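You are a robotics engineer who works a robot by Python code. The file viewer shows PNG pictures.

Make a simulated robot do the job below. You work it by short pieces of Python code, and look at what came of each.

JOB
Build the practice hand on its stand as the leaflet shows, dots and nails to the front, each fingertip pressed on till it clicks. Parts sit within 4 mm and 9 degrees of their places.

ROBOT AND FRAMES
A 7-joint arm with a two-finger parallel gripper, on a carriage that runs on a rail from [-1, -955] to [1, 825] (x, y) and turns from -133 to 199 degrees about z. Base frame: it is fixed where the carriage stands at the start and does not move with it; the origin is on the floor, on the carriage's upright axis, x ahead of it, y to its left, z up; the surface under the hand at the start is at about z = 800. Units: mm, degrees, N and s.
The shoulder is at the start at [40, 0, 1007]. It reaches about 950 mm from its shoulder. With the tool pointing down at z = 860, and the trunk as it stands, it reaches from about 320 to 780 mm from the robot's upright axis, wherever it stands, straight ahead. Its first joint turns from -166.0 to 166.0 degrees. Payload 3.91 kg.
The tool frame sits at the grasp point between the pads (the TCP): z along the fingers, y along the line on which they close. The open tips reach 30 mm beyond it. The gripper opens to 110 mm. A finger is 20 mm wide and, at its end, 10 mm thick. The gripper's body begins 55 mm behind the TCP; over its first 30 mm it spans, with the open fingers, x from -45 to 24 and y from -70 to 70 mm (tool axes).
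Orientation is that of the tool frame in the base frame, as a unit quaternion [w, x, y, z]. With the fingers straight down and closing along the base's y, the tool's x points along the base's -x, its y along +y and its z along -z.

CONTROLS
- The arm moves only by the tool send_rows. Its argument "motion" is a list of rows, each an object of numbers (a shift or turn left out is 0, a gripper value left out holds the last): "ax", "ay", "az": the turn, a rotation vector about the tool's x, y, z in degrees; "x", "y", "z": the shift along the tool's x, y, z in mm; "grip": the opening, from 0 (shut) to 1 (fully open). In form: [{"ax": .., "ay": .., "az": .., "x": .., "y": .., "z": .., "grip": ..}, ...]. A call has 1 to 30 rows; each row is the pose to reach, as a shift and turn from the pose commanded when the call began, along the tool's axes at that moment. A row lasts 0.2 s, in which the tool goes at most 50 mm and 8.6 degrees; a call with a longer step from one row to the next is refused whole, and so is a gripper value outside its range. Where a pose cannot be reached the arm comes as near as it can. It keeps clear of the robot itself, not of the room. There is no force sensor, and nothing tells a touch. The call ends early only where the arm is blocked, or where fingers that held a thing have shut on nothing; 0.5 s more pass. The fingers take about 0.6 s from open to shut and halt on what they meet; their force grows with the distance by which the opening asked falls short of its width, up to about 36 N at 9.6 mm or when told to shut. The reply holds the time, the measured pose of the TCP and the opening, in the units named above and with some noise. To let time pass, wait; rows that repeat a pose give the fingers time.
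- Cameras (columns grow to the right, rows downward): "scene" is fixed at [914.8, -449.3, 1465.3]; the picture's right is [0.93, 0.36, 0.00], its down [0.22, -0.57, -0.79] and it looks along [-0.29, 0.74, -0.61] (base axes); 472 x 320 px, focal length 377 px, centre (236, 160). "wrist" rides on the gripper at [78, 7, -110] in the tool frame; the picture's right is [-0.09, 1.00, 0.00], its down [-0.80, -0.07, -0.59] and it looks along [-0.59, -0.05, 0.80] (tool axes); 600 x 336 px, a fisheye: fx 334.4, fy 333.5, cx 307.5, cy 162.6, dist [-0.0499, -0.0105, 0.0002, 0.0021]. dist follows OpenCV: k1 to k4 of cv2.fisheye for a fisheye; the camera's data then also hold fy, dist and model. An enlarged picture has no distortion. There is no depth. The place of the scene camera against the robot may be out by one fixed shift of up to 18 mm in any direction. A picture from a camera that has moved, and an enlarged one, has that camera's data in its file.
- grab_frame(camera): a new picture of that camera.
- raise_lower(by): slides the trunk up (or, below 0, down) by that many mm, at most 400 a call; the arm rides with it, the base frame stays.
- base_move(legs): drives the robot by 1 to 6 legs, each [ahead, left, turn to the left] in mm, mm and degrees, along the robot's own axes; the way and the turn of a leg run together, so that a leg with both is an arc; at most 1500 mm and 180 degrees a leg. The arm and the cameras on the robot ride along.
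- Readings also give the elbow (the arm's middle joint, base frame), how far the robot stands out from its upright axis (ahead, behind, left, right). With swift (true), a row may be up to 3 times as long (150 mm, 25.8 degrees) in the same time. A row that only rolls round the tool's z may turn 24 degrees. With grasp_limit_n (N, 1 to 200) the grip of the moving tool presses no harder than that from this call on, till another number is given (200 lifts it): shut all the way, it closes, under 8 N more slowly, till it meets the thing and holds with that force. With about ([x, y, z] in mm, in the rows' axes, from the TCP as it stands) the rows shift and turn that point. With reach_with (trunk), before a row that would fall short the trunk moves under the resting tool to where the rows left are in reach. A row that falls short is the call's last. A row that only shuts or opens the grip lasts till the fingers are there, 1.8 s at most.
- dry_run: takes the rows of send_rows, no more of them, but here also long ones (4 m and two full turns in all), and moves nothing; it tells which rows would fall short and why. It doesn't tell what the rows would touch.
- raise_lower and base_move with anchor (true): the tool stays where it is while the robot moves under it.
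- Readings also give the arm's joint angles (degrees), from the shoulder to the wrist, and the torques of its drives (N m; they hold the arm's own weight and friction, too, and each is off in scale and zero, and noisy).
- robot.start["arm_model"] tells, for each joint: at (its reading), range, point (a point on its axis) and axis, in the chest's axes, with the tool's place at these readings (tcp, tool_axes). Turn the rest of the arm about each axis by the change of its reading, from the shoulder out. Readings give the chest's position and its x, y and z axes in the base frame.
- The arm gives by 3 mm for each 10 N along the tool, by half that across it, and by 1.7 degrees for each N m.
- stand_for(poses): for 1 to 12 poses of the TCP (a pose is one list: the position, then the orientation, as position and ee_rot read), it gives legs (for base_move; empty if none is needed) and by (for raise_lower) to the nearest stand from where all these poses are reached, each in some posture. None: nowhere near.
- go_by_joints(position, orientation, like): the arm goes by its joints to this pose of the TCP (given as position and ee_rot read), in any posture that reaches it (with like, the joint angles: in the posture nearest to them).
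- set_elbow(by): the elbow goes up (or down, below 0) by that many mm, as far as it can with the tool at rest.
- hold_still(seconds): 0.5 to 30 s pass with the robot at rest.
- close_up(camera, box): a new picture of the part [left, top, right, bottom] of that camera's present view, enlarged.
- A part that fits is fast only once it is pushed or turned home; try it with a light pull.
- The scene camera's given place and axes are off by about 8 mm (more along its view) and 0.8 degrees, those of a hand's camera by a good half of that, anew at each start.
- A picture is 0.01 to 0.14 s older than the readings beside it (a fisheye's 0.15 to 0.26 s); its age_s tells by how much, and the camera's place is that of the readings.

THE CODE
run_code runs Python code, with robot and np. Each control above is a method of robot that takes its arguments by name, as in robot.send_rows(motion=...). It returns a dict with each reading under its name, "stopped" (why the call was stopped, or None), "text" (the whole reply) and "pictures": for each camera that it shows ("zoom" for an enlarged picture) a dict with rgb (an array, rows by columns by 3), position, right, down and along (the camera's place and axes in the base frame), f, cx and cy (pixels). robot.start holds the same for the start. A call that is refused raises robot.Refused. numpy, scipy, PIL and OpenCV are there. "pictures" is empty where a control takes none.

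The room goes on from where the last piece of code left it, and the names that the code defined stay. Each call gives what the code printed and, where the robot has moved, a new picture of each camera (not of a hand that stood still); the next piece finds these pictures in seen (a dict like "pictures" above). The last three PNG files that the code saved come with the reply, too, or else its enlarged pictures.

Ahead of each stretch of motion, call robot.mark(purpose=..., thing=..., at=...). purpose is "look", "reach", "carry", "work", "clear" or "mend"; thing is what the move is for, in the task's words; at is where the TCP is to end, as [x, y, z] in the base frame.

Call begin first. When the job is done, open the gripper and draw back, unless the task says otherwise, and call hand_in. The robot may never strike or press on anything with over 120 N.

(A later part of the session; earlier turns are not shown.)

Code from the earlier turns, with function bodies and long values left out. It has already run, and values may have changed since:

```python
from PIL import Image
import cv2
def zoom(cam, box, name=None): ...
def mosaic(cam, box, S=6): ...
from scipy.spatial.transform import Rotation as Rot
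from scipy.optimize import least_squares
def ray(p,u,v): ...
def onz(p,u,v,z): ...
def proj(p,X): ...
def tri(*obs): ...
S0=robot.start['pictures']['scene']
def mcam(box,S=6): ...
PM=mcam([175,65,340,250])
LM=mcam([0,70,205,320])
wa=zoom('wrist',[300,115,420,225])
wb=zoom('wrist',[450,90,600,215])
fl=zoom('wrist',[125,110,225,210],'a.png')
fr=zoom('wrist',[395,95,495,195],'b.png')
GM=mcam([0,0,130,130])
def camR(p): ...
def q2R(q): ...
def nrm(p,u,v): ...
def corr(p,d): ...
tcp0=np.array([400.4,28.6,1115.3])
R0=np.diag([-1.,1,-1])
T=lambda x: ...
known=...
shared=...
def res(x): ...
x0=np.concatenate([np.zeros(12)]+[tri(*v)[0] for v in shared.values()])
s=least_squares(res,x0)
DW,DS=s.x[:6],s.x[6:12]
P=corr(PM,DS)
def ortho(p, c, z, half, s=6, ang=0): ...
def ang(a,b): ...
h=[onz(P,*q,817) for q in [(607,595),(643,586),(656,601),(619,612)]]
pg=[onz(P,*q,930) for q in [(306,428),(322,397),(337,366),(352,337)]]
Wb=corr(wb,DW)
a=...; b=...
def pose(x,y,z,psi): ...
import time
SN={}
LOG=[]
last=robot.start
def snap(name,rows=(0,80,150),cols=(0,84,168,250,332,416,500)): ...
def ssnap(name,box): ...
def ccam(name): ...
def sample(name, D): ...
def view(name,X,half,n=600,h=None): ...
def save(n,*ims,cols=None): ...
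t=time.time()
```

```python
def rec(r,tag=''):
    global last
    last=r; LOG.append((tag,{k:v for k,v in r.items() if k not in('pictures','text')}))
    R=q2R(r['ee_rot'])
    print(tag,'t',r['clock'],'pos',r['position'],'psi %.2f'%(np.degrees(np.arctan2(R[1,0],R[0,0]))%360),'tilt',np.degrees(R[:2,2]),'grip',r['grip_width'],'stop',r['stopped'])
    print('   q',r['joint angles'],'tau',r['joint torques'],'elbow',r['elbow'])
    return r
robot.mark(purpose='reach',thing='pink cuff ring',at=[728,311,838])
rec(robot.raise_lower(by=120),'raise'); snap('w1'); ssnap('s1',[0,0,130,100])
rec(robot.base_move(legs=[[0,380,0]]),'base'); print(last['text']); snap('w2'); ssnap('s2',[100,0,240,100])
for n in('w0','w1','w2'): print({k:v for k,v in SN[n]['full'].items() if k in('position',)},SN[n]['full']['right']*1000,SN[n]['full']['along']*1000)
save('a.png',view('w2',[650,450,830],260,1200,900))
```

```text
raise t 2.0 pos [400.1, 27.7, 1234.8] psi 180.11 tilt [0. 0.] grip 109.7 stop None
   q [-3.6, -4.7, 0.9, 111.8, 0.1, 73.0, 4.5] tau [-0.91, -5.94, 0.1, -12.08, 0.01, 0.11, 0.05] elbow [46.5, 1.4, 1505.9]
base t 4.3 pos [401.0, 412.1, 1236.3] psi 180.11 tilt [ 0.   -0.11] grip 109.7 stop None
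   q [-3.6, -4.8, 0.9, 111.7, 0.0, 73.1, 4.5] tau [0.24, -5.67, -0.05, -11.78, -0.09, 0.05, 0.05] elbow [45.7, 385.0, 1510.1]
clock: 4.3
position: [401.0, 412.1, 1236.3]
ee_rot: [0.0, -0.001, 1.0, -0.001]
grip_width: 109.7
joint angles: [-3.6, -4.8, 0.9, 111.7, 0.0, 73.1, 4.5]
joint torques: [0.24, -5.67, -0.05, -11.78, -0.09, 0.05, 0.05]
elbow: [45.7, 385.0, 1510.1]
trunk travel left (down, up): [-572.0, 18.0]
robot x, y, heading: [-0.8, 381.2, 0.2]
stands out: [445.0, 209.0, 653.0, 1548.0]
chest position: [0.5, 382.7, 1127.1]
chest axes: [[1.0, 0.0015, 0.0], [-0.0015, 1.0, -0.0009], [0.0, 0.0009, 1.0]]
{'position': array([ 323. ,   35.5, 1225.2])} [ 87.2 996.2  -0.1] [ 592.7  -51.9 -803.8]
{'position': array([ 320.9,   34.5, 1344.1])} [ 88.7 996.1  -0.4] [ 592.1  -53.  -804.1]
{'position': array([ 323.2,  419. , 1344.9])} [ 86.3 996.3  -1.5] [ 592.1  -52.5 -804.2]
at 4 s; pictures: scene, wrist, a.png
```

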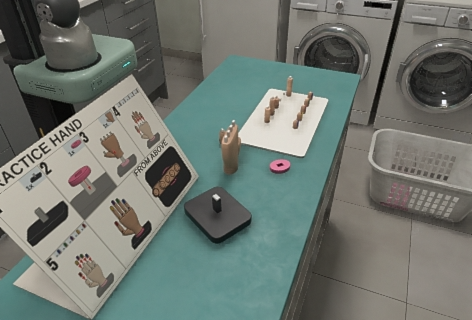

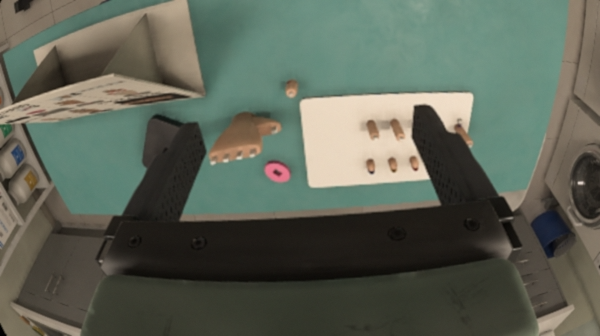

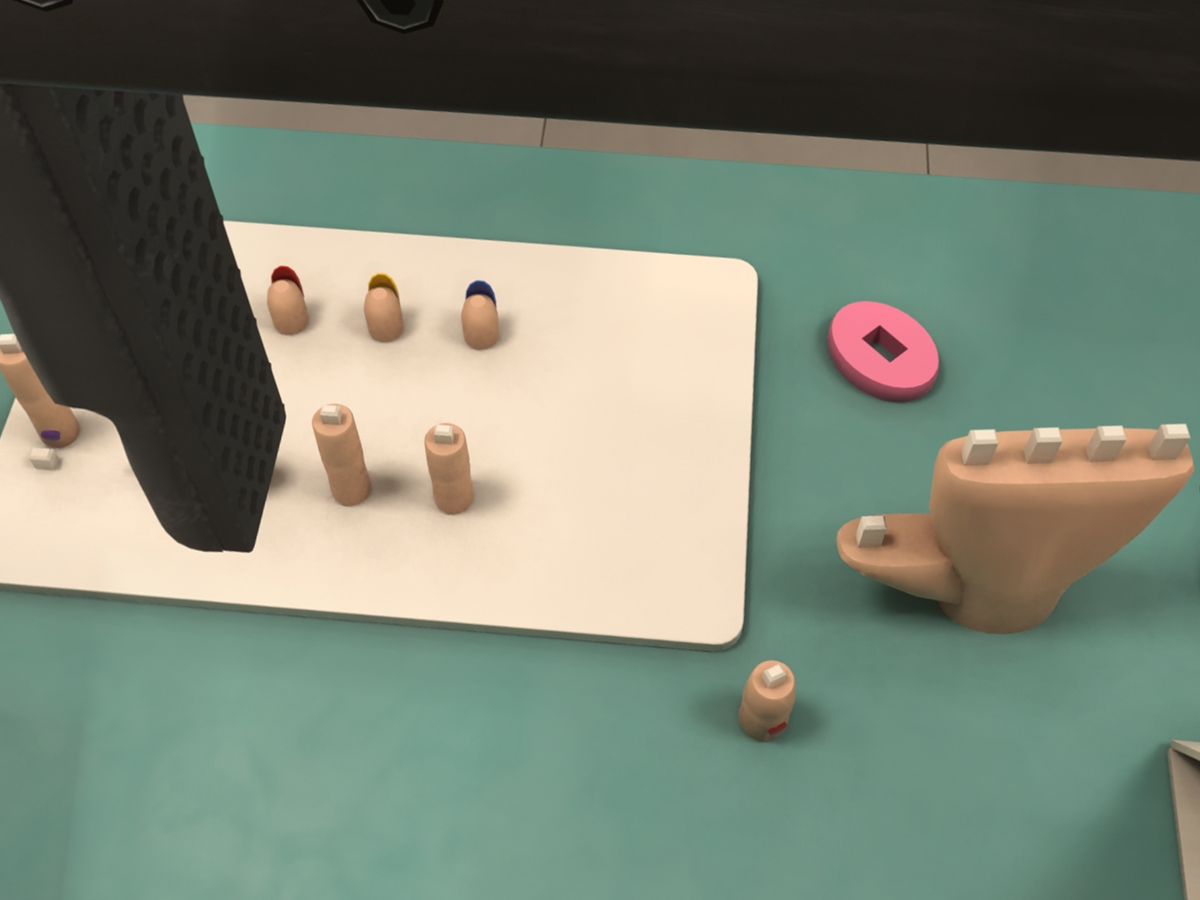

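```python
CMD=np.array([400.8,411.5,1235.6,180.0,110.0])  # x,y,z,psi,opening mm
def Rpsi(psi):
    a=np.radians(psi); return np.array([[np.cos(a),np.sin(a),0],[np.sin(a),-np.cos(a),0],[0,0,-1]])
def torows(P):
    R=Rpsi(CMD[3]); rows=[]
    for p in P:
        d=R.T@(p[:3]-CMD[:3])
        rows.append(dict(x=round(float(d[0]),3),y=round(float(d[1]),3),z=round(float(d[2]),3),az=round(float(-(p[3]-CMD[3])),3),grip=round(float(np.clip(p[4]/110,0,1)),4)))
    return rows
def plan(wps,rad=60,v=46,w=8.2,acc=16,end=None,start=None):
    W=[CMD.copy()]+[np.array(x,float) for x in wps]
    rad=np.broadcast_to(rad,(max(len(W)-2,1),))
    pts=[W[0]]
    def line(a,b): return [a+(b-a)*t for t in np.linspace(0,1,200)[1:]]
    for i in range(1,len(W)-1):
        a,b,c=W[i-1],W[i],W[i+1]; la=np.linalg.norm((b-pts[-1])[:3]); lc=np.linalg.norm((c-b)[:3])
        p0=b+(pts[-1]-b)*min(rad[i-1]/max(la,1e-6),1.0); p1=b+(c-b)*min(rad[i-1]/max(lc,1e-6),0.5 if i<len(W)-2 else 1.0)
        pts+=line(pts[-1],p0)+[(1-t)**2*p0+2*t*(1-t)*b+t*t*p1 for t in np.linspace(0,1,200)[1:]]
    pts+=line(pts[-1],W[-1]); pts=np.array(pts)
    d=np.diff(pts,axis=0); ds=np.maximum(np.linalg.norm(d[:,:3],axis=1),np.abs(d[:,3])*v/w)+1e-9
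    s=np.concatenate([[0],np.cumsum(ds)]); L=s[-1]
    sm=(s[1:]+s[:-1])/2
    vel=np.minimum(v,np.minimum(np.sqrt(2*(start or acc)*sm),np.sqrt(2*(end or acc)*(L-sm))))
    t=np.concatenate([[0],np.cumsum(ds/vel)]); n=int(np.ceil(t[-1]))
    tt=np.arange(1,n+1)*t[-1]/n
    return np.stack([np.interp(tt,t,pts[:,k]) for k in range(5)],1)
def run(P,tag='',**kw):
    global CMD
    rows=torows(P); assert len(rows)<=30,len(rows)
    d=robot.dry_run(motion=rows)['text']
    if 'every row is in reach' not in d: print('DRY',d); raise SystemError('not in reach')
    r=robot.send_rows(motion=rows,**kw); CMD=np.array(P[-1],float); rec(r,tag+' n=%d'%len(rows))
    LOG[-1][1]['cmd']=CMD.copy()
    print('   cmd',CMD,'read-cmd',np.array(r['position'])-CMD[:3])
    if r['stopped']: print(r['text']); raise SystemError('stopped')
    return r
robot.mark(purpose='reach',thing='pink cuff ring',at=[728,311,838])
P_=plan([[728,311,1010,224,70],[728,311,885,224,62]],rad=110)
print(P_)
run(P_,'hover ring'); snap('w3'); ssnap('s3',[230,80,340,185])
save('a.png',view('w3',[728,311,815],70,900,900)); save('b.png',view('s3',[700,300,890],130,900,900))
```

```text
[[ 408.94  409.   1229.99  181.09  109.  ]
 [ 429.68  402.63 1215.69  183.88  106.47]
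 [ 462.73  392.48 1192.9   188.33  102.43]
 [ 499.36  381.23 1167.65  193.25   97.95]
 [ 535.99  369.98 1142.39  198.18   93.47]
 [ 572.62  358.73 1117.14  203.1    89.  ]
 [ 609.25  347.48 1091.88  208.03   84.52]
 [ 645.82  336.24 1066.54  212.95   80.04]
 [ 679.04  326.04 1036.7   217.42   75.53]
 [ 704.92  318.09  999.79  220.9    71.15]
 [ 721.22  313.08  957.31  223.09   67.16]
 [ 727.4   311.18  917.78  223.92   64.14]
 [ 728.    311.    893.44  224.     62.54]
 [ 728.    311.    885.    224.     62.  ]]
hover ring n=14 t 7.6 pos [726.6, 313.2, 884.8] psi 224.16 tilt [-0.11 -0.04] grip 61.7 stop None
   q [7.6, 66.6, 3.7, 54.7, -4.0, 58.8, -48.1] tau [-0.33, -18.82, 0.8, -11.0, -0.02, 0.09, 0.02] elbow [401.9, 338.2, 1245.0]
   cmd [728. 311. 885. 224.  62.] read-cmd [-1.4  2.2 -0.2]
at 8 s; pictures: scene, wrist, a.png, b.png
```

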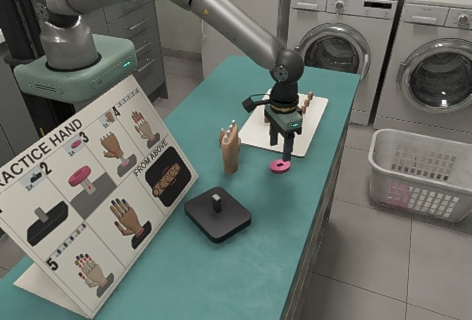

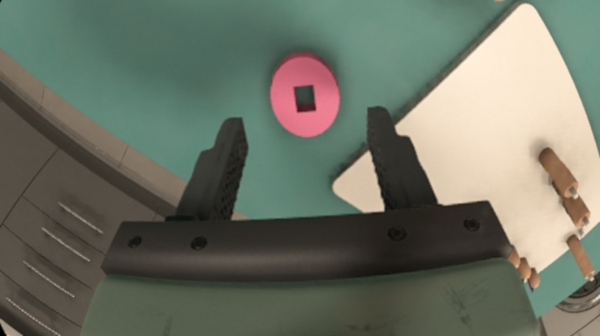

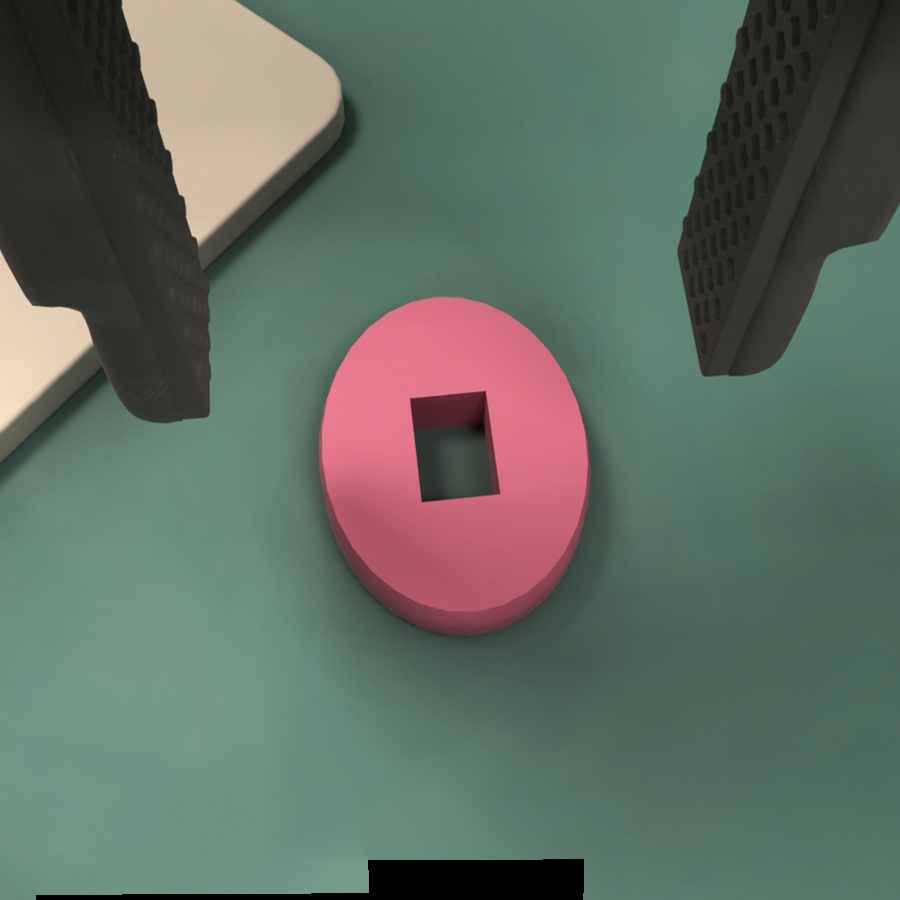

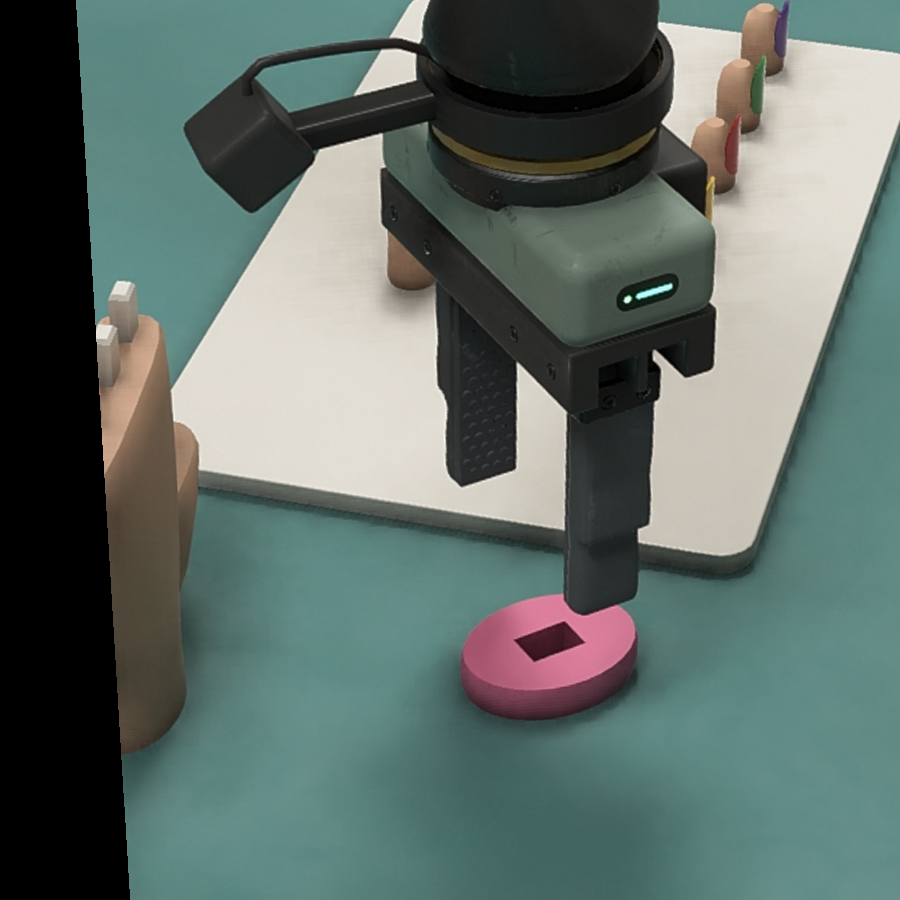

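```python
from scipy.ndimage import gaussian_filter1d
class RD(dict):
    used=None
    def __getitem__(s,k):
        if s.used is not None: s.used.add(k)
        return dict.__getitem__(s,k)
PR=RD(); PRI={}; BL={}
def par(n,v,sig): PR[n]=np.array(v,float); PRI[n]=(np.array(v,float),np.broadcast_to(np.array(sig,float),np.shape(v)).copy())
def rv(v):
    return cv2.Rodrigues(np.radians(np.array(v,float)))[0]
def lg(R): return np.degrees(Rot.from_matrix(R).as_rotvec())
def Rz(a): a=np.radians(a); return np.array([[np.cos(a),-np.sin(a),0],[np.sin(a),np.cos(a),0],[0,0,1]])
FL=np.diag([1.,-1,-1])
RHE0=np.diag([-1.,1,-1]).T@camR(SN['w0']['full']); RS0=camR(S0)
def fr6(v): return v[:3], rv([v[4],v[5],0])@Rz(v[3])     # x,y,z,yaw,tiltx,tilty  (z up frame)
def tool(k): return fr6(PR['T'+k[1:]])                     # z-up version of the tool frame: x = tool x
def cam(name):
    if name[0]=='s': v=PR['SC']; return v[:3],RS0@rv(v[3:])
    o,R=tool(name); v=PR['HE']; return o+R@FL@v[:3], R@FL@RHE0@rv(v[3:])
def ccam(name):
    o,R=cam(name); return dict(position=o,right=R[:,0],down=R[:,1],along=R[:,2])
par('SC',list(S0['position'])+[0,0,0],[15,15,15,.8,.8,.8]); PR['SC']=np.concatenate([corr(S0,DS)['position'],DS[3:]])
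par('HE',[78,7,-110,0,0,0],[5,5,5,.5,.5,.5]); PR['HE']=np.concatenate([np.array([77.4,6.9,-109.9])+RHE0@DW[:3],DW[3:]])
par('HN',[78,7,-110,0,0,0],[.3,.3,.3,.1,.1,.1])
def addpose(name):
    rd=SN[name]['rd']; Rr=q2R(rd['ee_rot'])@FL; psi=np.degrees(np.arctan2(Rr[1,0],Rr[0,0]))%360
    par('T'+name[1:],list(rd['position'])+[psi,0,0],[100,100,100,10,10,10]); par('G'+name[1:],[rd['grip_width'],0],[.3,.1])
    f=SN[name].get('full')
    def b():
        o,R=tool(name); r=[(o-rd['position'])/.6,lg(Rr.T@R)/.08]
        if f is not None:
            v=PR['HN']; r+=[(o+R@FL@v[:3]-f['position'])/.7, lg(camR(f).T@R@FL@RHE0@rv(v[3:]))/.08]
        return np.concatenate(r)
    BL[('read',name)]=(b,False)
for n in('w0','w1','w2','w3'): addpose(n)
def deps(b):
    PR.used=set(); r=b(); u=PR.used; PR.used=None; return r,u
def solve(free=None,it=4,verbose=False):
    free=list(PR.keys()) if free is None else list(free)
    off={};n=0
    for k in free: off[k]=n; n+=len(PR[k])
    act=[(b,rob,[k for k in deps(b)[1] if k in off]) for b,rob in BL.values()]; act=[a for a in act if a[2]]
    for _ in range(it):
        H=np.zeros((n,n)); g=np.zeros(n); cost=0
        for k in free:
            m,s=PRI[k]; i=np.arange(off[k],off[k]+len(m)); H[i,i]+=1/s**2; g[i]+=(PR[k]-m)/s**2
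        for b,rob,u in act:
            r=b(); J=[];idx=[]
            for k in u:
                v=PR[k]
                for j in range(len(v)):
                    v[j]+=1e-3; J.append((b()-r)/1e-3); v[j]-=1e-3; idx.append(off[k]+j)
            J=np.array(J); w=1/(1+(r/rob)**2) if rob else np.ones(len(r))
            H[np.ix_(idx,idx)]+=(J*w)@J.T; g[idx]+=(J*w)@r; cost+=(w*r*r).sum()
        d=-np.linalg.solve(H,g)
        for k in free: PR[k]=PR[k]+d[off[k]:off[k]+len(PR[k])]
        if verbose: print('cost',cost,'step',np.abs(d).max())
    sd=np.sqrt(np.diag(np.linalg.inv(H)))
    return {k:sd[off[k]:off[k]+len(PR[k])] for k in free}
def pick(v,u,w,fn,key,sig=1.0):
    # manual point; sig in px of a 2000 px camera
    m=v['M']@np.array([(u-v['cx'])/v['f'],(w-v['cy'])/v['f'],1]); m/=np.linalg.norm(m); B=v['M'][:,:2]; name=v['name']
    def b():
        o,R=cam(name); d=R.T@(fn()-o); d/=np.linalg.norm(d); return (d-m)@B*2000/sig
    BL[('pt',name,key)]=(b,3.0)
def pt(n,X=None):
    if 'P'+n not in PR: par('P'+n,X,50)
    return lambda:PR['P'+n]
PTS={'post':[646,92,868],'ring':[728,311,817],'little':[611,230,930],'index':[603,298,930],'redf':[542,362,850],'yelf':[629,503,864]}
VV=[view(s,X,15,200) for s in('s0','w0','w1','w2','w3') for X in PTS.values()]
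save('a.png',*VV,cols=6)
```

```text
at 8 s; pictures: a.png
```

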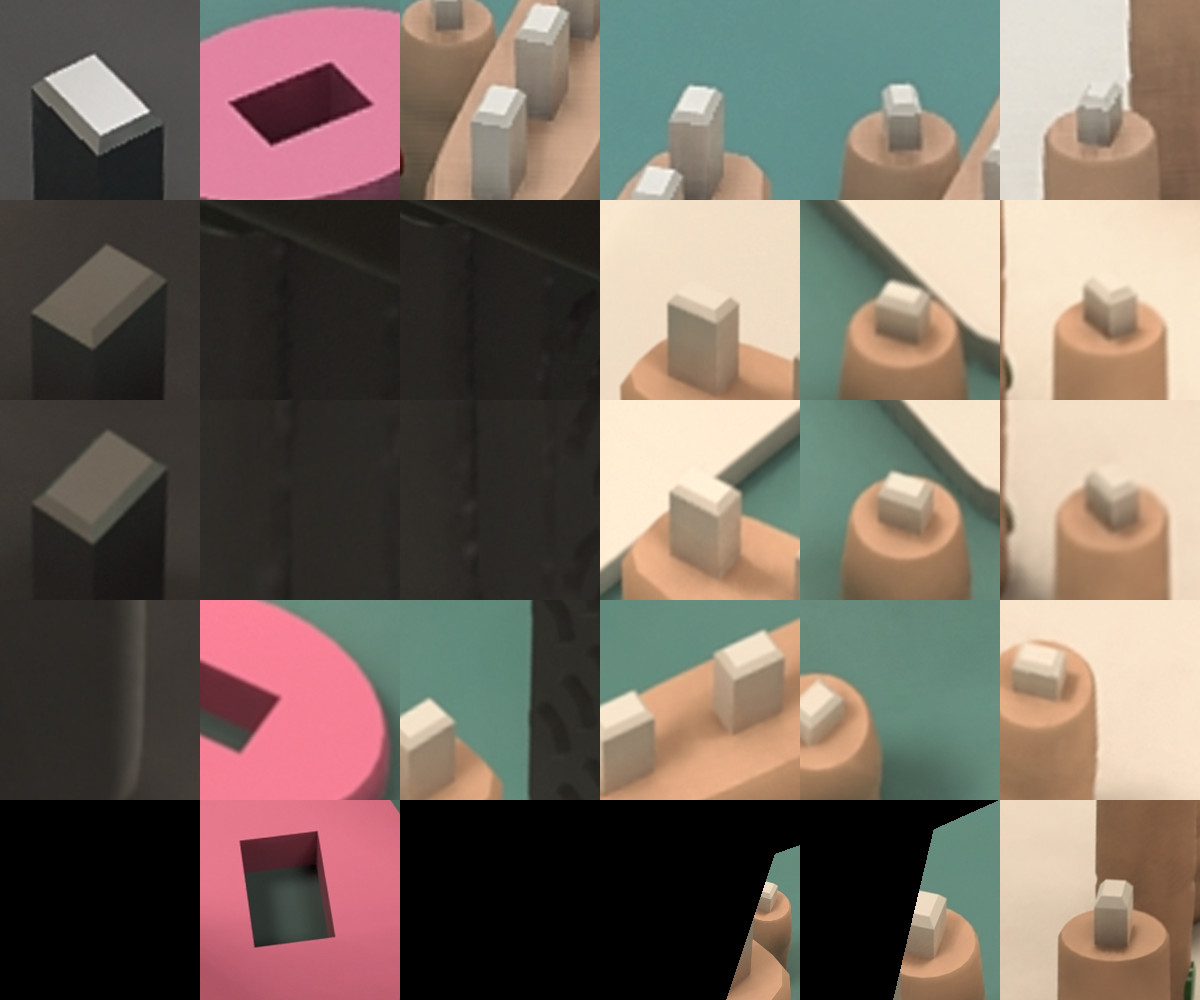

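```python
def gpick(VV,cols,x,y,fn,key,sig=1.0):
    h,w=VV[0]['rgb'].shape[:2]; c=int(x//w); r=int(y//h); pick(VV[r*cols+c],x-c*w,y-r*h,fn,key,sig)
pk=dict(post=[(95,95),(99,289),(100,478)],ring=[(301,103),(287,888)],little=[(500,94),(423,716)],index=[(701,94),(704,294),(706,487),(622,708)],
 redf=[(902,92),(903,289),(906,483),(817,698)],yelf=[(1100,88),(1110,285),(1110,477),(1039,656),(1116,886)])
for k,l in pk.items():
    for x,y in l: gpick(VV,6,x,y,pt(k,PTS[k]),k)
sd=solve(it=10,verbose=True)
for k in PR: print(k,PR[k],sd[k])
for k,(b,_) in BL.items(): print(k,b())
VV=[view(s,PR['P'+k],15,200) for s in('s0','w0','w1','w2','w3') for k in PTS]
save('a.png',*VV,cols=6)
```

```text
cost 246.3423430070726 step 11.465134919830797
cost 72.85712552446067 step 3.7940428408437876
cost 41.209022597355016 step 1.3178328192491267
cost 30.00175545408825 step 0.09286534277199064
cost 29.745128889912152 step 0.008268262068975121
cost 29.739564940383886 step 0.001370636914130588
cost 29.738659318737067 step 0.00027504324486156943
cost 29.738466161038236 step 6.179050717521674e-05
cost 29.73842065780602 step 1.4556403221482471e-05
cost 29.73840951194094 step 3.5965106951120965e-06
SC [ 921.59 -454.37 1432.91   -0.34   -0.79    0.05] [6.77 4.09 7.04 0.3  0.3  0.28]
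HE [  90.09   -1.41 -113.9    -0.04    0.15    0.07] [3.24 2.6  4.66 0.27 0.17 0.13]
HN [  78.07    6.83 -109.73    0.04   -0.07    0.06] [0.25 0.25 0.25 0.05 0.05 0.05]
T0 [ 400.6    28.89 1115.15  180.12    0.02   -0.  ] [0.43 0.4  0.42 0.05 0.05 0.06]
G0 [109.7   0. ] [0.3 0.1]
T1 [ 399.72   28.16 1235.07  180.06    0.07   -0.03] [0.43 0.41 0.42 0.05 0.05 0.06]
G1 [109.7   0. ] [0.3 0.1]
T2 [ 400.99  411.61 1235.97  180.1    -0.14    0.01] [0.46 0.46 0.46 0.06 0.06 0.06]
G2 [109.7   0. ] [0.3 0.1]
T3 [727.15 312.26 883.97 224.19  -0.09   0.08] [0.47 0.47 0.46 0.06 0.06 0.06]
G3 [61.7  0. ] [0.3 0.1]
Ppost [651.7   85.46 859.19] [4.13 2.76 4.94]
Pring [734.48 305.09 808.63] [3.5  2.68 4.88]
Plittle [616.16 227.59 921.17] [3.72 2.74 4.83]
Pindex [607.63 296.94 921.35] [3.62 2.67 4.83]
Predf [544.8  362.79 840.82] [3.78 2.63 4.84]
Pyelf [633.2  504.67 858.18] [3.55 2.71 5.04]
('read', 'w0') [ 0.34  0.48 -0.24 -0.26  0.05  0.01 -0.7   0.03 -0.46  0.45  0.2  -0.25]
('read', 'w1') [-0.64  0.76  0.45 -0.89  0.44 -0.69  0.96  0.38  0.94 -0.34  1.14 -0.04]
('read', 'w2') [-0.01 -0.82 -0.54  0.31 -0.09 -0.21 -0.39 -0.62  1.13 -0.11 -1.1  -0.16]
('read', 'w3') [ 0.92 -1.57 -1.38  0.61 -0.19  0.44 -0.6   1.58  0.52 -0.3   0.32 -0.03]
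('pt', 's0', 'post') [ 0.14 -0.06]
('pt', 'w0', 'post') [-0.38 -0.17]
('pt', 'w1', 'post') [0.51 0.3 ]
('pt', 's0', 'ring') [-0.87  0.56]
('pt', 'w3', 'ring') [ 0.  -0.2]
('pt', 's0', 'little') [ 0.52 -0.2 ]
('pt', 'w2', 'little') [0.3  0.15]
('pt', 's0', 'index') [-0.03  0.02]
('pt', 'w0', 'index') [-0.26  1.32]
('pt', 'w1', 'index') [-0.29 -0.93]
('pt', 'w2', 'index') [ 0.08 -0.73]
('pt', 's0', 'redf') [-0.05  0.93]
('pt', 'w0', 'redf') [ 0.38 -0.22]
('pt', 'w1', 'redf') [-0.42 -0.79]
('pt', 'w2', 'redf') [0.39 0.43]
('pt', 's0', 'yelf') [ 0.17 -1.2 ]
('pt', 'w0', 'yelf') [ 0.03 -0.58]
('pt', 'w1', 'yelf') [0.14 0.38]
('pt', 'w2', 'yelf') [-0.13 -0.11]
('pt', 'w3', 'yelf') [-0.13  0.41]
at 8 s; pictures: a.png
```

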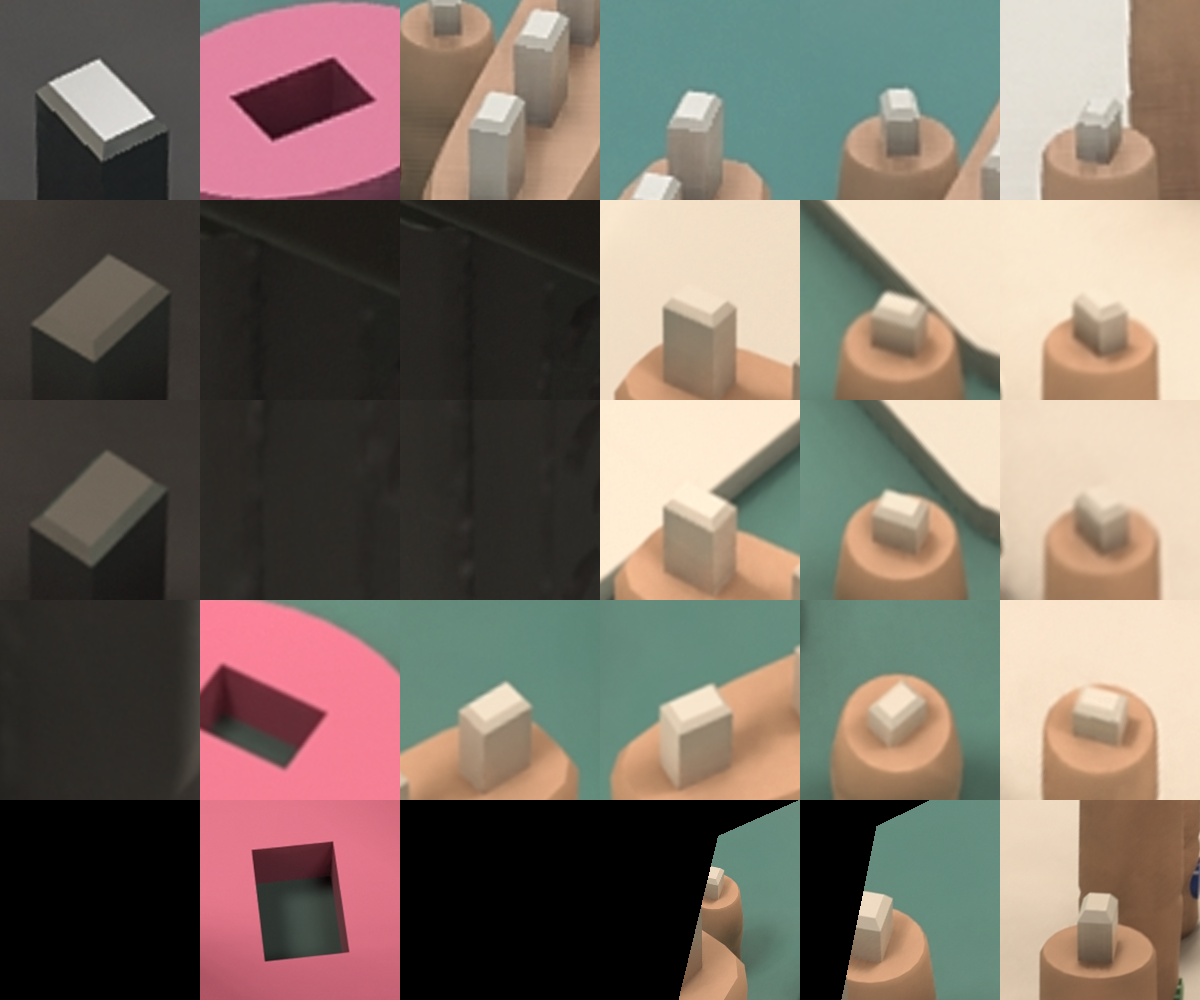

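```python
gpick(VV,6,255,716,pt('ring'),'ring')
par('PAD',[10,30,0.3],[1,.2,.6])
def padc(name,sx,sy):
    def f():
        o,R=tool(name); a=PR['PAD']; g=PR['G'+name[1:]]
        return o+R@FL@np.array([sx*a[0],g[1]+sy*(g[0]/2+a[2]),a[1]])
    return f
PR['HE']=np.concatenate([np.array([77.4,6.9,-109.9])+RHE0@DW[:3],DW[3:]])
def rawpick(name,p,u,v,fn,key,sig):
    d=np.append(nrm(p,u,v),1); d/=np.linalg.norm(d); a=np.cross([0,1,0],d); a/=np.linalg.norm(a)
    pick(dict(M=np.stack([a,np.cross(d,a),d],1),cx=0,cy=0,f=1,name=name),0,0,fn,key,sig)
for p,u,v,sx,sy in[(fl,457,112,1,-1),(fl,505,263,-1,-1),(fr,104,117,1,1),(fr,85,273,-1,1)]: rawpick('w0',p,u,v,padc('w0',sx,sy),('pad',sx,sy),3)
for p,u,v,sx,sy in[(GM,567,532,1,1),(GM,613,542,-1,1),(GM,378,711,-1,-1)]: rawpick('s0',p,u,v,padc('s0',sx,sy),('pad',sx,sy),2)
sd=solve(it=15)
for k in PR: print(k,PR[k],sd[k])
for k,(b,_) in BL.items():
    if np.abs(b()).max()>1.5: print(k,b())
def gam(v,g=.55): v['rgb']=(255*(v['rgb']/255.)**g).astype(np.uint8); return v
CS=[(1,-1),(-1,-1),(1,1),(-1,1)]
VV=[gam(view(s,padc(s,*c)(),5 if s[0]=='w' else 12,300)) for s in('w2','w3','s0','s3') for c in CS]
save('a.png',*VV,cols=4)
```

```text
SC [ 923.46 -444.61 1448.1    -0.92   -1.11    0.23] [4.78 1.96 2.79 0.19 0.23 0.14]
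HE [  85.49    8.84 -118.04    0.52   -0.23   -0.01] [0.62 0.37 0.92 0.11 0.09 0.09]
HN [  78.09    6.88 -109.73    0.04   -0.06    0.06] [0.25 0.25 0.25 0.05 0.05 0.05]
T0 [ 400.2    29.21 1115.53  180.17    0.1     0.01] [0.4  0.39 0.41 0.05 0.05 0.06]
G0 [109.8   -0.02] [0.29 0.1 ]
T1 [ 399.7    28.64 1235.19  180.09    0.14   -0.04] [0.41 0.4  0.42 0.05 0.05 0.05]
G1 [109.7   0. ] [0.3 0.1]
T2 [ 401.03  410.31 1235.99  179.99   -0.27    0.02] [0.44 0.41 0.45 0.06 0.05 0.06]
G2 [109.7   0. ] [0.3 0.1]
T3 [727.61 312.65 883.43 224.19  -0.12   0.05] [0.45 0.46 0.45 0.06 0.06 0.06]
G3 [61.7  0. ] [0.3 0.1]
Ppost [648.83  92.95 863.54] [0.87 0.57 1.42]
Pring [731.62 314.55 808.69] [0.74 0.66 1.55]
Plittle [613.63 233.59 926.47] [0.64 0.68 1.08]
Pindex [605.48 302.33 925.85] [0.59 0.61 1.07]
Predf [542.76 367.45 845.94] [0.64 0.68 1.11]
Pyelf [630.75 507.99 862.22] [0.67 0.78 1.12]
PAD [ 9.55 30.01  1.13] [0.16 0.2  0.35]
('read', 'w0') [-0.34  1.02  0.38 -1.27 -0.08  0.71 -1.29  0.23  0.11  0.65  1.51 -0.19]
('read', 'w1') [-0.67  1.56  0.65 -1.71  0.52 -0.27  0.87  0.89  1.11 -0.38  2.13  0.14]
('read', 'w2') [ 0.05 -2.99 -0.51  1.98 -0.2  -1.51 -0.33 -1.84  1.15 -0.17 -3.13 -0.08]
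('read', 'w3') [ 1.68 -0.92 -2.28  1.16 -0.18  0.49 -0.11  2.24 -0.26 -0.39 -0.01 -0.37]
('pt', 'w0', 'yelf') [-0.65 -2.32]
('pt', 'w2', 'ring') [3.11 0.51]
at 8 s; pictures: a.png
```

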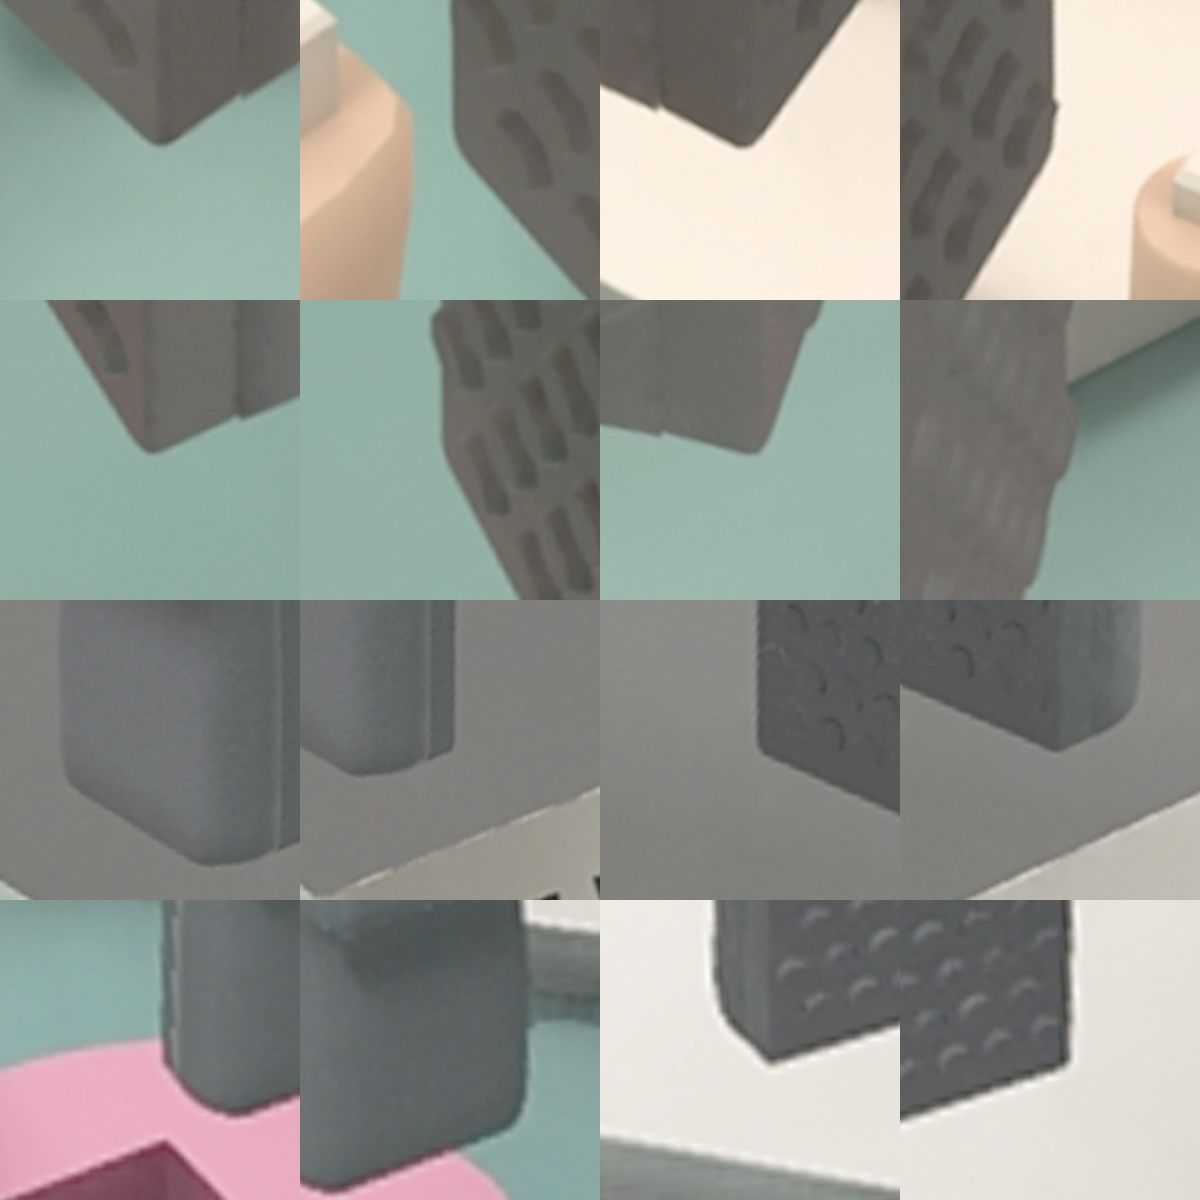

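```python
for (x,y),s,c in [((162,147),'w2',0),((456,142),'w2',1),((745,150),'w2',2),((1054,150),'w2',3),((149,455),'w3',0),((443,447),'w3',1),((763,457),'w3',2),
   ((455,750),'s0',1),((758,752),'s0',2),((1058,753),'s0',3),((772,1064),'s3',2),((1071,1066),'s3',3)]:
    gpick(VV,4,x,y,padc(s,*CS[c]),('pad',)+CS[c],2 if s[0]=='w' else .7)
par('O0',[0,0,0,0],[3,8,.3,.2])
def addpose(name,odo=None,keep=False):
    rd=SN[name]['rd']; Rr=q2R(rd['ee_rot'])@FL; psi=np.degrees(np.arctan2(Rr[1,0],Rr[0,0]))%360
    if not keep: par('T'+name[1:],list(rd['position'])+[psi,0,0],[100,100,100,10,10,10]); par('G'+name[1:],[rd['grip_width'],0],[.3,.1])
    f=SN[name].get('full'); Rf=camR(f) if f is not None else None; c=np.array(rd['chest position'])
    def b():
        o,R=tool(name)
        if odo: d=PR[odo]; o=Rz(d[3])@(o-c)+c+d[:3]; R=Rz(d[3])@R
        r=[(o-rd['position'])/.6,lg(Rr.T@R)/.08]
        if f is not None:
            v=PR['HN']; r+=[(o+R@FL@v[:3]-f['position'])/.7, lg(Rf.T@R@FL@RHE0@rv(v[3:]))/.08]
        return np.concatenate(r)
    BL[('read',name)]=(b,False)
addpose('w0','O0',True); addpose('w1','O0',True)
# ---- edge models: each returns points, tangents, visibility in its local frame, c = camera in that frame
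def seg(a,b,n,vis=True,m=.18):
    a=np.array(a,float);b=np.array(b,float); t=np.linspace(m,1-m,n)[:,None]
    return a+(b-a)*t, np.tile((b-a)/np.linalg.norm(b-a),(n,1)), np.full(n,bool(vis))
def cat(L): return tuple(np.concatenate([l[i] for l in L]) for i in range(3))
SG=np.array([[1,-1],[1,1],[-1,1],[-1,-1]],float); NN=np.array([[1,0],[0,1],[-1,0],[0,-1]],float)
def peg(c,d,o=(0,0,0),n=3,base=False):
    # origin: top centre. d = half a, half b, chamfer across, chamfer down, height
    o=np.array(o,float); c=c-o; a,b,cw,ch,H=d
    top=np.c_[SG*[a-cw,b-cw],np.zeros(4)]; sh=np.c_[SG*[a,b],np.full(4,-ch)]; bo=np.c_[SG*[a,b],np.full(4,-H)]
    u=c/np.linalg.norm(c); fs=NN@u[:2]; fc=(fs*ch+u[2]*cw)/np.hypot(ch,cw); fp=np.roll(fs,1)
    A=np.vstack([top,sh,sh,bo]); B=np.vstack([np.roll(top,-1,0),np.roll(sh,-1,0),bo,np.roll(bo,-1,0)])
    vis=np.concatenate([(fc<0)|(fc>.5),fc>0,(fs*fp<0)|((fs>.3)&(fp>.3)),(fs>.3)&base])
    t=np.linspace(.22,.78,n)[None,:,None]; D=B-A
    return (A[:,None]+D[:,None]*t).reshape(-1,3)+o, np.repeat(D/np.linalg.norm(D,axis=1)[:,None],n,0), np.repeat(vis,n)
def ell(a,b,z,n,vis=None):
    t=(np.arange(n)+.5)*2*np.pi/n; P=np.c_[a*np.cos(t),b*np.sin(t),np.full(n,z)]; Tn=np.c_[-a*np.sin(t),b*np.cos(t),np.zeros(n)]
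    return P,Tn/np.linalg.norm(Tn,axis=1)[:,None],(np.ones(n,bool) if vis is None else vis(P))
def rect(a,b,z,n,m=.18,vis=(1,1,1,1)):
    C=np.c_[SG*[a,b],np.full(4,z)]; return cat([seg(C[i],C[(i+1)%4],n,vis[i],m) for i in range(4)])
MOD={}
par('dRING',[8.6,5.9,26,20],2); MOD['ring']=lambda c:cat([rect(*PR['dRING'][:2],0,5),ell(*PR['dRING'][2:4],0,28)])
par('dPOST',[8.2,5.5,1.2,2,40],[1,1,.5,.7,4]); MOD['post']=lambda c:peg(c,PR['dPOST'],n=5,base=True)
par('dPEG',[4.5,3.2,1.1,2,14],[1,1,.5,.7,3]); par('dPALM',[22.8,63,-40],[1,5,5])
def pegx(i): d=PR['dPALM']; return np.array([(i-1.5)*d[0],0,0]) if i<4 else np.array([d[1],0,d[2]])
MOD['palm']=lambda c:cat([peg(c,PR['dPEG'],pegx(i),base=True) for i in range(5)])
par('dTPEG',[3.7,2.5,1.0,1.8,7.5],[1,1,.5,.7,2]); MOD['fpeg']=lambda c:peg(c,PR['dTPEG'],base=True)
par('dTRAY',[103,170],10); MOD['tray']=lambda c:rect(*PR['dTRAY'],0,24,.08,vis=NN@c[:2]<np.tile(PR['dTRAY'],2))
def objfr(key,name):
    o,R=fr6(PR[key])
    if key[0]=='h': ot,Rt=tool(name); return ot+Rt@o,Rt@R
    return o,R
def wedges(name,mod,key):
    oc,Rc=cam(name); o,R=objfr(key,name); P,Tn,vis=MOD[mod](R.T@(oc-o)); return P@R.T+o,Tn@R.T,vis,oc,Rc
def hitbox(c,P,lo,hi):
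    D=P-c; D=np.where(np.abs(D)<1e-9,1e-9,D); t0=(np.array(lo)-c)/D; t1=(np.array(hi)-c)/D
    a=np.minimum(t0,t1).max(1); b=np.maximum(t0,t1).min(1); return (a<b)&(a<1)&(b>0)
def occl(name,P,oc,m=.7):
    o,R=tool(name); R=R@FL; c=R.T@(oc-o); Q=(P-o)@R; g=PR['G'+name[1:]][0]/2
    h=np.zeros(len(P),bool)
    for lo,hi in[([-10-m,g,-60],[10+m,g+11,30+m]),([-10-m,-g-11,-60],[10+m,-g,30+m]),([-12,g,-60],[12,g+16,10]),([-12,-g-16,-60],[12,-g,10]),([-25,-66,-120],[25,66,-54]),([-47,-22,-120],[0,22,-54]),([-42,-42,-300],[42,42,-115])]:
        h|=hitbox(c,Q,lo,hi)
    if name[0]=='s': h|=hitbox(c,Q,[65,-12,-150],[120,30,-100])
    return h
EM={}
def measure(name,mod,key,rng,sel=None,thr=1.2,sig=1.0):
    # rng in mm
    P,Tn,vis,oc,Rc=wedges(name,mod,key); vis=vis&~occl(name,P,oc)
    if sel is not None: vis=vis&sel(P)
    D=(P-oc)@Rc; L=np.linalg.norm(D,axis=1); D/=L[:,None]; Tc=Tn@Rc; N=np.cross(D,Tc); N/=np.linalg.norm(N,axis=1)[:,None]+1e-12; Tc=np.cross(N,D)
    i=np.where(vis&(D[:,2]>.2))[0]; BL.pop(('e',name,mod,key),None); EM.pop((name,mod,key),None)
    if len(i)==0: return 0
    rp=max(rng*2000/L[i].mean(),1.5); s=np.arange(-rp-4,rp+4.01,.25); tt=np.linspace(-2,2,5)
    Q=D[i,None,None]+N[i,None,None]*s[None,:,None,None]/2000+Tc[i,None,None]*tt[None,None,:,None]/2000
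    I=sample(name,Q.reshape(len(i),-1,3)).reshape(len(i),len(s),5,3).astype(float); okk=(I.max(3)>0).all((1,2))
    G=np.linalg.norm(gaussian_filter1d(I.mean(2),2.5,axis=1,order=1),axis=2)*4
    keep=[];M=[]
    for j in range(len(i)):
        g=G[j]; pk=[k for k in range(1,len(s)-1) if abs(s[k])<=rp and g[k]>=g[k-1] and g[k]>g[k+1] and g[k]>thr*2]
        if not pk or not okk[j]: continue
        k=max(pk,key=lambda k:g[k]*np.exp(-.5*(s[k]/rp/.7)**2)); x=s[k]+.25*.5*(g[k-1]-g[k+1])/(g[k-1]-2*g[k]+g[k+1])
        keep.append(i[j]); M.append(D[i[j]]+N[i[j]]*x/2000)
    if not keep: return 0
    keep=np.array(keep); M=np.array(M); Nk=N[keep]; sg=sig*np.hypot(1,.06*2000/L[keep])
    def b():
        P,_,_,oc,Rc=wedges(name,mod,key); D=(P[keep]-oc)@Rc; D/=np.linalg.norm(D,axis=1)[:,None]; return ((D-M)*Nk).sum(1)*2000/sg
    BL[('e',name,mod,key)]=(b,1.0); EM[(name,mod,key)]=M; return len(keep)
def over(v,items):
    im=v['rgb'].copy()
    for mod,key in items:
        P,Tn,vis,oc,Rc=wedges(v['name'],mod,key); vis=vis&~occl(v['name'],P,oc)
        for p,t in zip(P[vis],Tn[vis]):
            a=proj(v,p); d=proj(v,p+t*.1)-a; d*=3/np.linalg.norm(d)
            if np.abs(a).max()<5000: cv2.line(im,tuple(((a-d-.5)*16).astype(int).tolist()),tuple(((a+d-.5)*16).astype(int).tolist()),(0,40,255),1,cv2.LINE_AA,4)
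    return im
par('RING',list(PR['Pring'])+[224,0,0],[20,20,20,10,.02,.02])
par('POST',list(PR['Ppost'])+[150.5,0,0],[20,20,20,10,.02,.02])
par('PALM0',list((PR['Plittle']+PR['Pindex'])/2)+[96.7,0,0],[20,20,20,10,.02,.02])
par('Fred',list(PR['Predf'])+[115,0,0],[20,20,20,20,.05,.05]); par('Fyel',list(PR['Pyelf'])+[270,0,0],[20,20,20,10,.05,.05])
sd=solve(it=10)
for k in ['SC','HE','PAD','O0','T3']+['P'+k for k in PTS]: print(k,PR[k],sd[k])
for k,(b,_) in BL.items():
    if np.abs(b()).max()>1.8: print(k,b())
PR['RING'][:3]=PR['Pring'];PR['POST'][:3]=PR['Ppost'];PR['PALM0'][:3]=(PR['Plittle']+PR['Pindex'])/2;PR['Fred'][:3]=PR['Predf'];PR['Fyel'][:3]=PR['Pyelf']
IT=[('ring','RING'),('post','POST'),('palm','PALM0'),('fpeg','Fred'),('fpeg','Fyel')]
save('a.png',*[over(view(s,X,h,400),IT) for s,X,h in[('w3',PR['Pring'],30),('s0',PR['Pring'],30),('s0',PR['Ppost']-[0,0,15],30),('w2',PR['Pindex']+[0,15,-20],35),('w2',PR['Predf'],12),('w3',PR['Pyelf'],12)]],cols=3)
```

```text
SC [ 914.5  -434.76 1448.05   -1.2    -0.88    0.46] [3.26 2.45 2.32 0.16 0.18 0.12]
HE [  84.88   10.   -116.19    0.35   -0.58    0.01] [0.45 0.31 0.68 0.1  0.09 0.07]
PAD [ 9.54 30.01  0.62] [0.08 0.2  0.21]
O0 [ 1.14 -8.68 -0.14  0.13] [1.14 1.58 0.29 0.11]
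T3 [727.1  313.07 884.12 224.2   -0.08   0.08] [0.46 0.45 0.45 0.06 0.06 0.06]
Ppost [646.47  95.95 866.69] [0.79 0.74 0.87]
Pring [730.27 314.43 812.03] [0.57 0.53 0.91]
Plittle [612.57 234.5  928.84] [0.59 0.61 0.66]
Pindex [604.35 303.   927.92] [0.54 0.53 0.64]
Predf [543.   367.35 848.28] [0.61 0.59 0.75]
Pyelf [631.76 506.87 862.27] [0.6  0.67 0.8 ]
('read', 'w3') [ 0.83 -0.22 -1.13  0.53 -0.06  0.52 -0.76  2.63  0.72 -0.39  0.76 -0.2 ]
('pt', 'w2', 'ring') [2.03 0.32]
at 8 s; pictures: a.png
```

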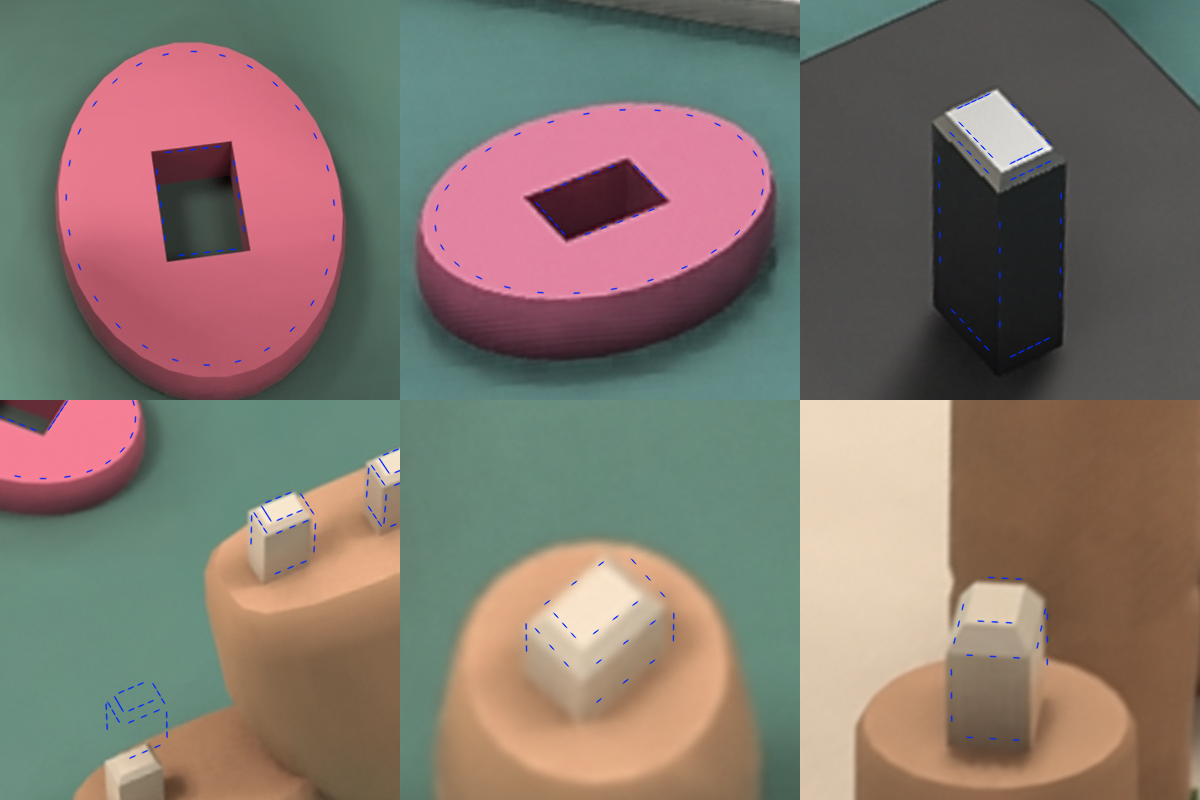

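```python
v=view('w2',PR['Pindex']+[0,15,-20],35,400); o,d=ray(v,133,358); oo,RR=fr6(PR['PALM0']); o=RR.T@(o-oo); d=RR.T@d; X=o-d*o[1]/d[1]; print(X)
par('dPALM',[23,X[0],X[2]],[1,5,5]); PR['dRING'][:]=[9,6.1,27.7,21.2]; PR['dPOST'][:]=[8.7,5.8,1.3,2.3,41]; PR['dTPEG'][:]=[3.7,2.5,1,1.8,8]; PR['Fred'][3]=113
v=view('w2',[650,450,830],260,1200,900)
v1=view('s0',[660,500,810],170,1200,900)
par('TRAY',[676,538,809,0,0,0],[20,20,20,2,.01,.01]); PR['dTRAY'][:]=[103,170]
IT=[('ring','RING'),('post','POST'),('palm','PALM0'),('fpeg','Fred'),('fpeg','Fyel'),('tray','TRAY')]
USE={'s0':['RING','POST','PALM0','Fred','Fyel'],'w0':['POST','PALM0','Fred','Fyel'],'w1':['POST','PALM0','Fred','Fyel'],'w2':['RING','PALM0','Fred','Fyel'],'w3':['RING','Fyel']}
for rng in(.9,.6,.4):
    for s,l in USE.items():
        for m,k in IT:
            if k in l: measure(s,m,k,rng,sel=(lambda P:P[:,2]>900) if (s,k)==('s0','PALM0') else None)
    sd=solve(it=4)
for k in PR:
    if k[0] not in 'PG' or k in('PAD','POST','PALM0'): print(k,PR[k],sd[k])
save('a.png',over(view('w2',[670,520,810],220,1000,600),IT),over(view('s0',[670,520,810],170,1000,600),IT),cols=1)
```

```text
[ 64.     0.   -60.09]
SC [ 915.24 -439.39 1449.85   -1.11   -0.82    0.35] [1.79 1.51 1.19 0.07 0.09 0.07]
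HE [  85.52    9.79 -117.31    0.37   -0.51    0.1 ] [0.31 0.24 0.45 0.07 0.07 0.06]
HN [  78.18    6.86 -109.73    0.04   -0.04    0.03] [0.25 0.25 0.25 0.05 0.05 0.05]
T0 [ 397.99   34.35 1116.15  179.92    0.06    0.01] [0.75 0.72 0.4  0.06 0.04 0.05]
T1 [ 397.7    34.28 1234.92  179.91    0.05   -0.03] [0.8  0.76 0.44 0.06 0.04 0.05]
T2 [ 400.99  410.7  1235.41  179.95   -0.17   -0.  ] [0.43 0.42 0.41 0.05 0.05 0.05]
T3 [727.29 313.59 884.16 224.22  -0.08   0.07] [0.44 0.43 0.43 0.05 0.06 0.06]
PAD [ 9.61 30.01  0.95] [0.07 0.2  0.16]
O0 [ 2.42 -7.06 -0.25  0.14] [0.83 1.01 0.28 0.07]
dRING [ 9.23  6.24 27.93 21.25] [0.04 0.04 0.07 0.06]
dPOST [ 8.99  5.99  1.41  2.53 42.26] [0.06 0.05 0.07 0.14 0.19]
dPEG [ 4.51  3.03  0.97  1.56 13.33] [0.03 0.04 0.05 0.09 0.12]
dPALM [ 23.07  63.86 -59.93] [0.05 0.13 0.15]
dTPEG [3.52 2.54 0.97 1.58 7.99] [0.04 0.04 0.06 0.09 0.1 ]
dTRAY [103. 170.] [10. 10.]
RING [730.29 314.86 812.09 225.03  -0.    -0.  ] [0.48 0.47 0.61 0.25 0.02 0.02]
POST [646.54  94.95 866.28 150.4   -0.     0.  ] [0.58 0.57 0.58 0.41 0.02 0.02]
PALM0 [608.13 268.63 927.97  97.    -0.     0.  ] [0.42 0.42 0.47 0.12 0.02 0.02]
Fred [542.38 367.64 847.98 121.39  -0.     0.  ] [0.43 0.42 0.53 1.7  0.05 0.05]
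Fyel [631.33 506.71 863.67 269.5   -0.     0.  ] [0.47 0.46 0.58 0.92 0.05 0.05]
TRAY [676. 538. 809.   0.   0.   0.] [20.   20.   20.    2.    0.01  0.01]
at 8 s; pictures: a.png
```

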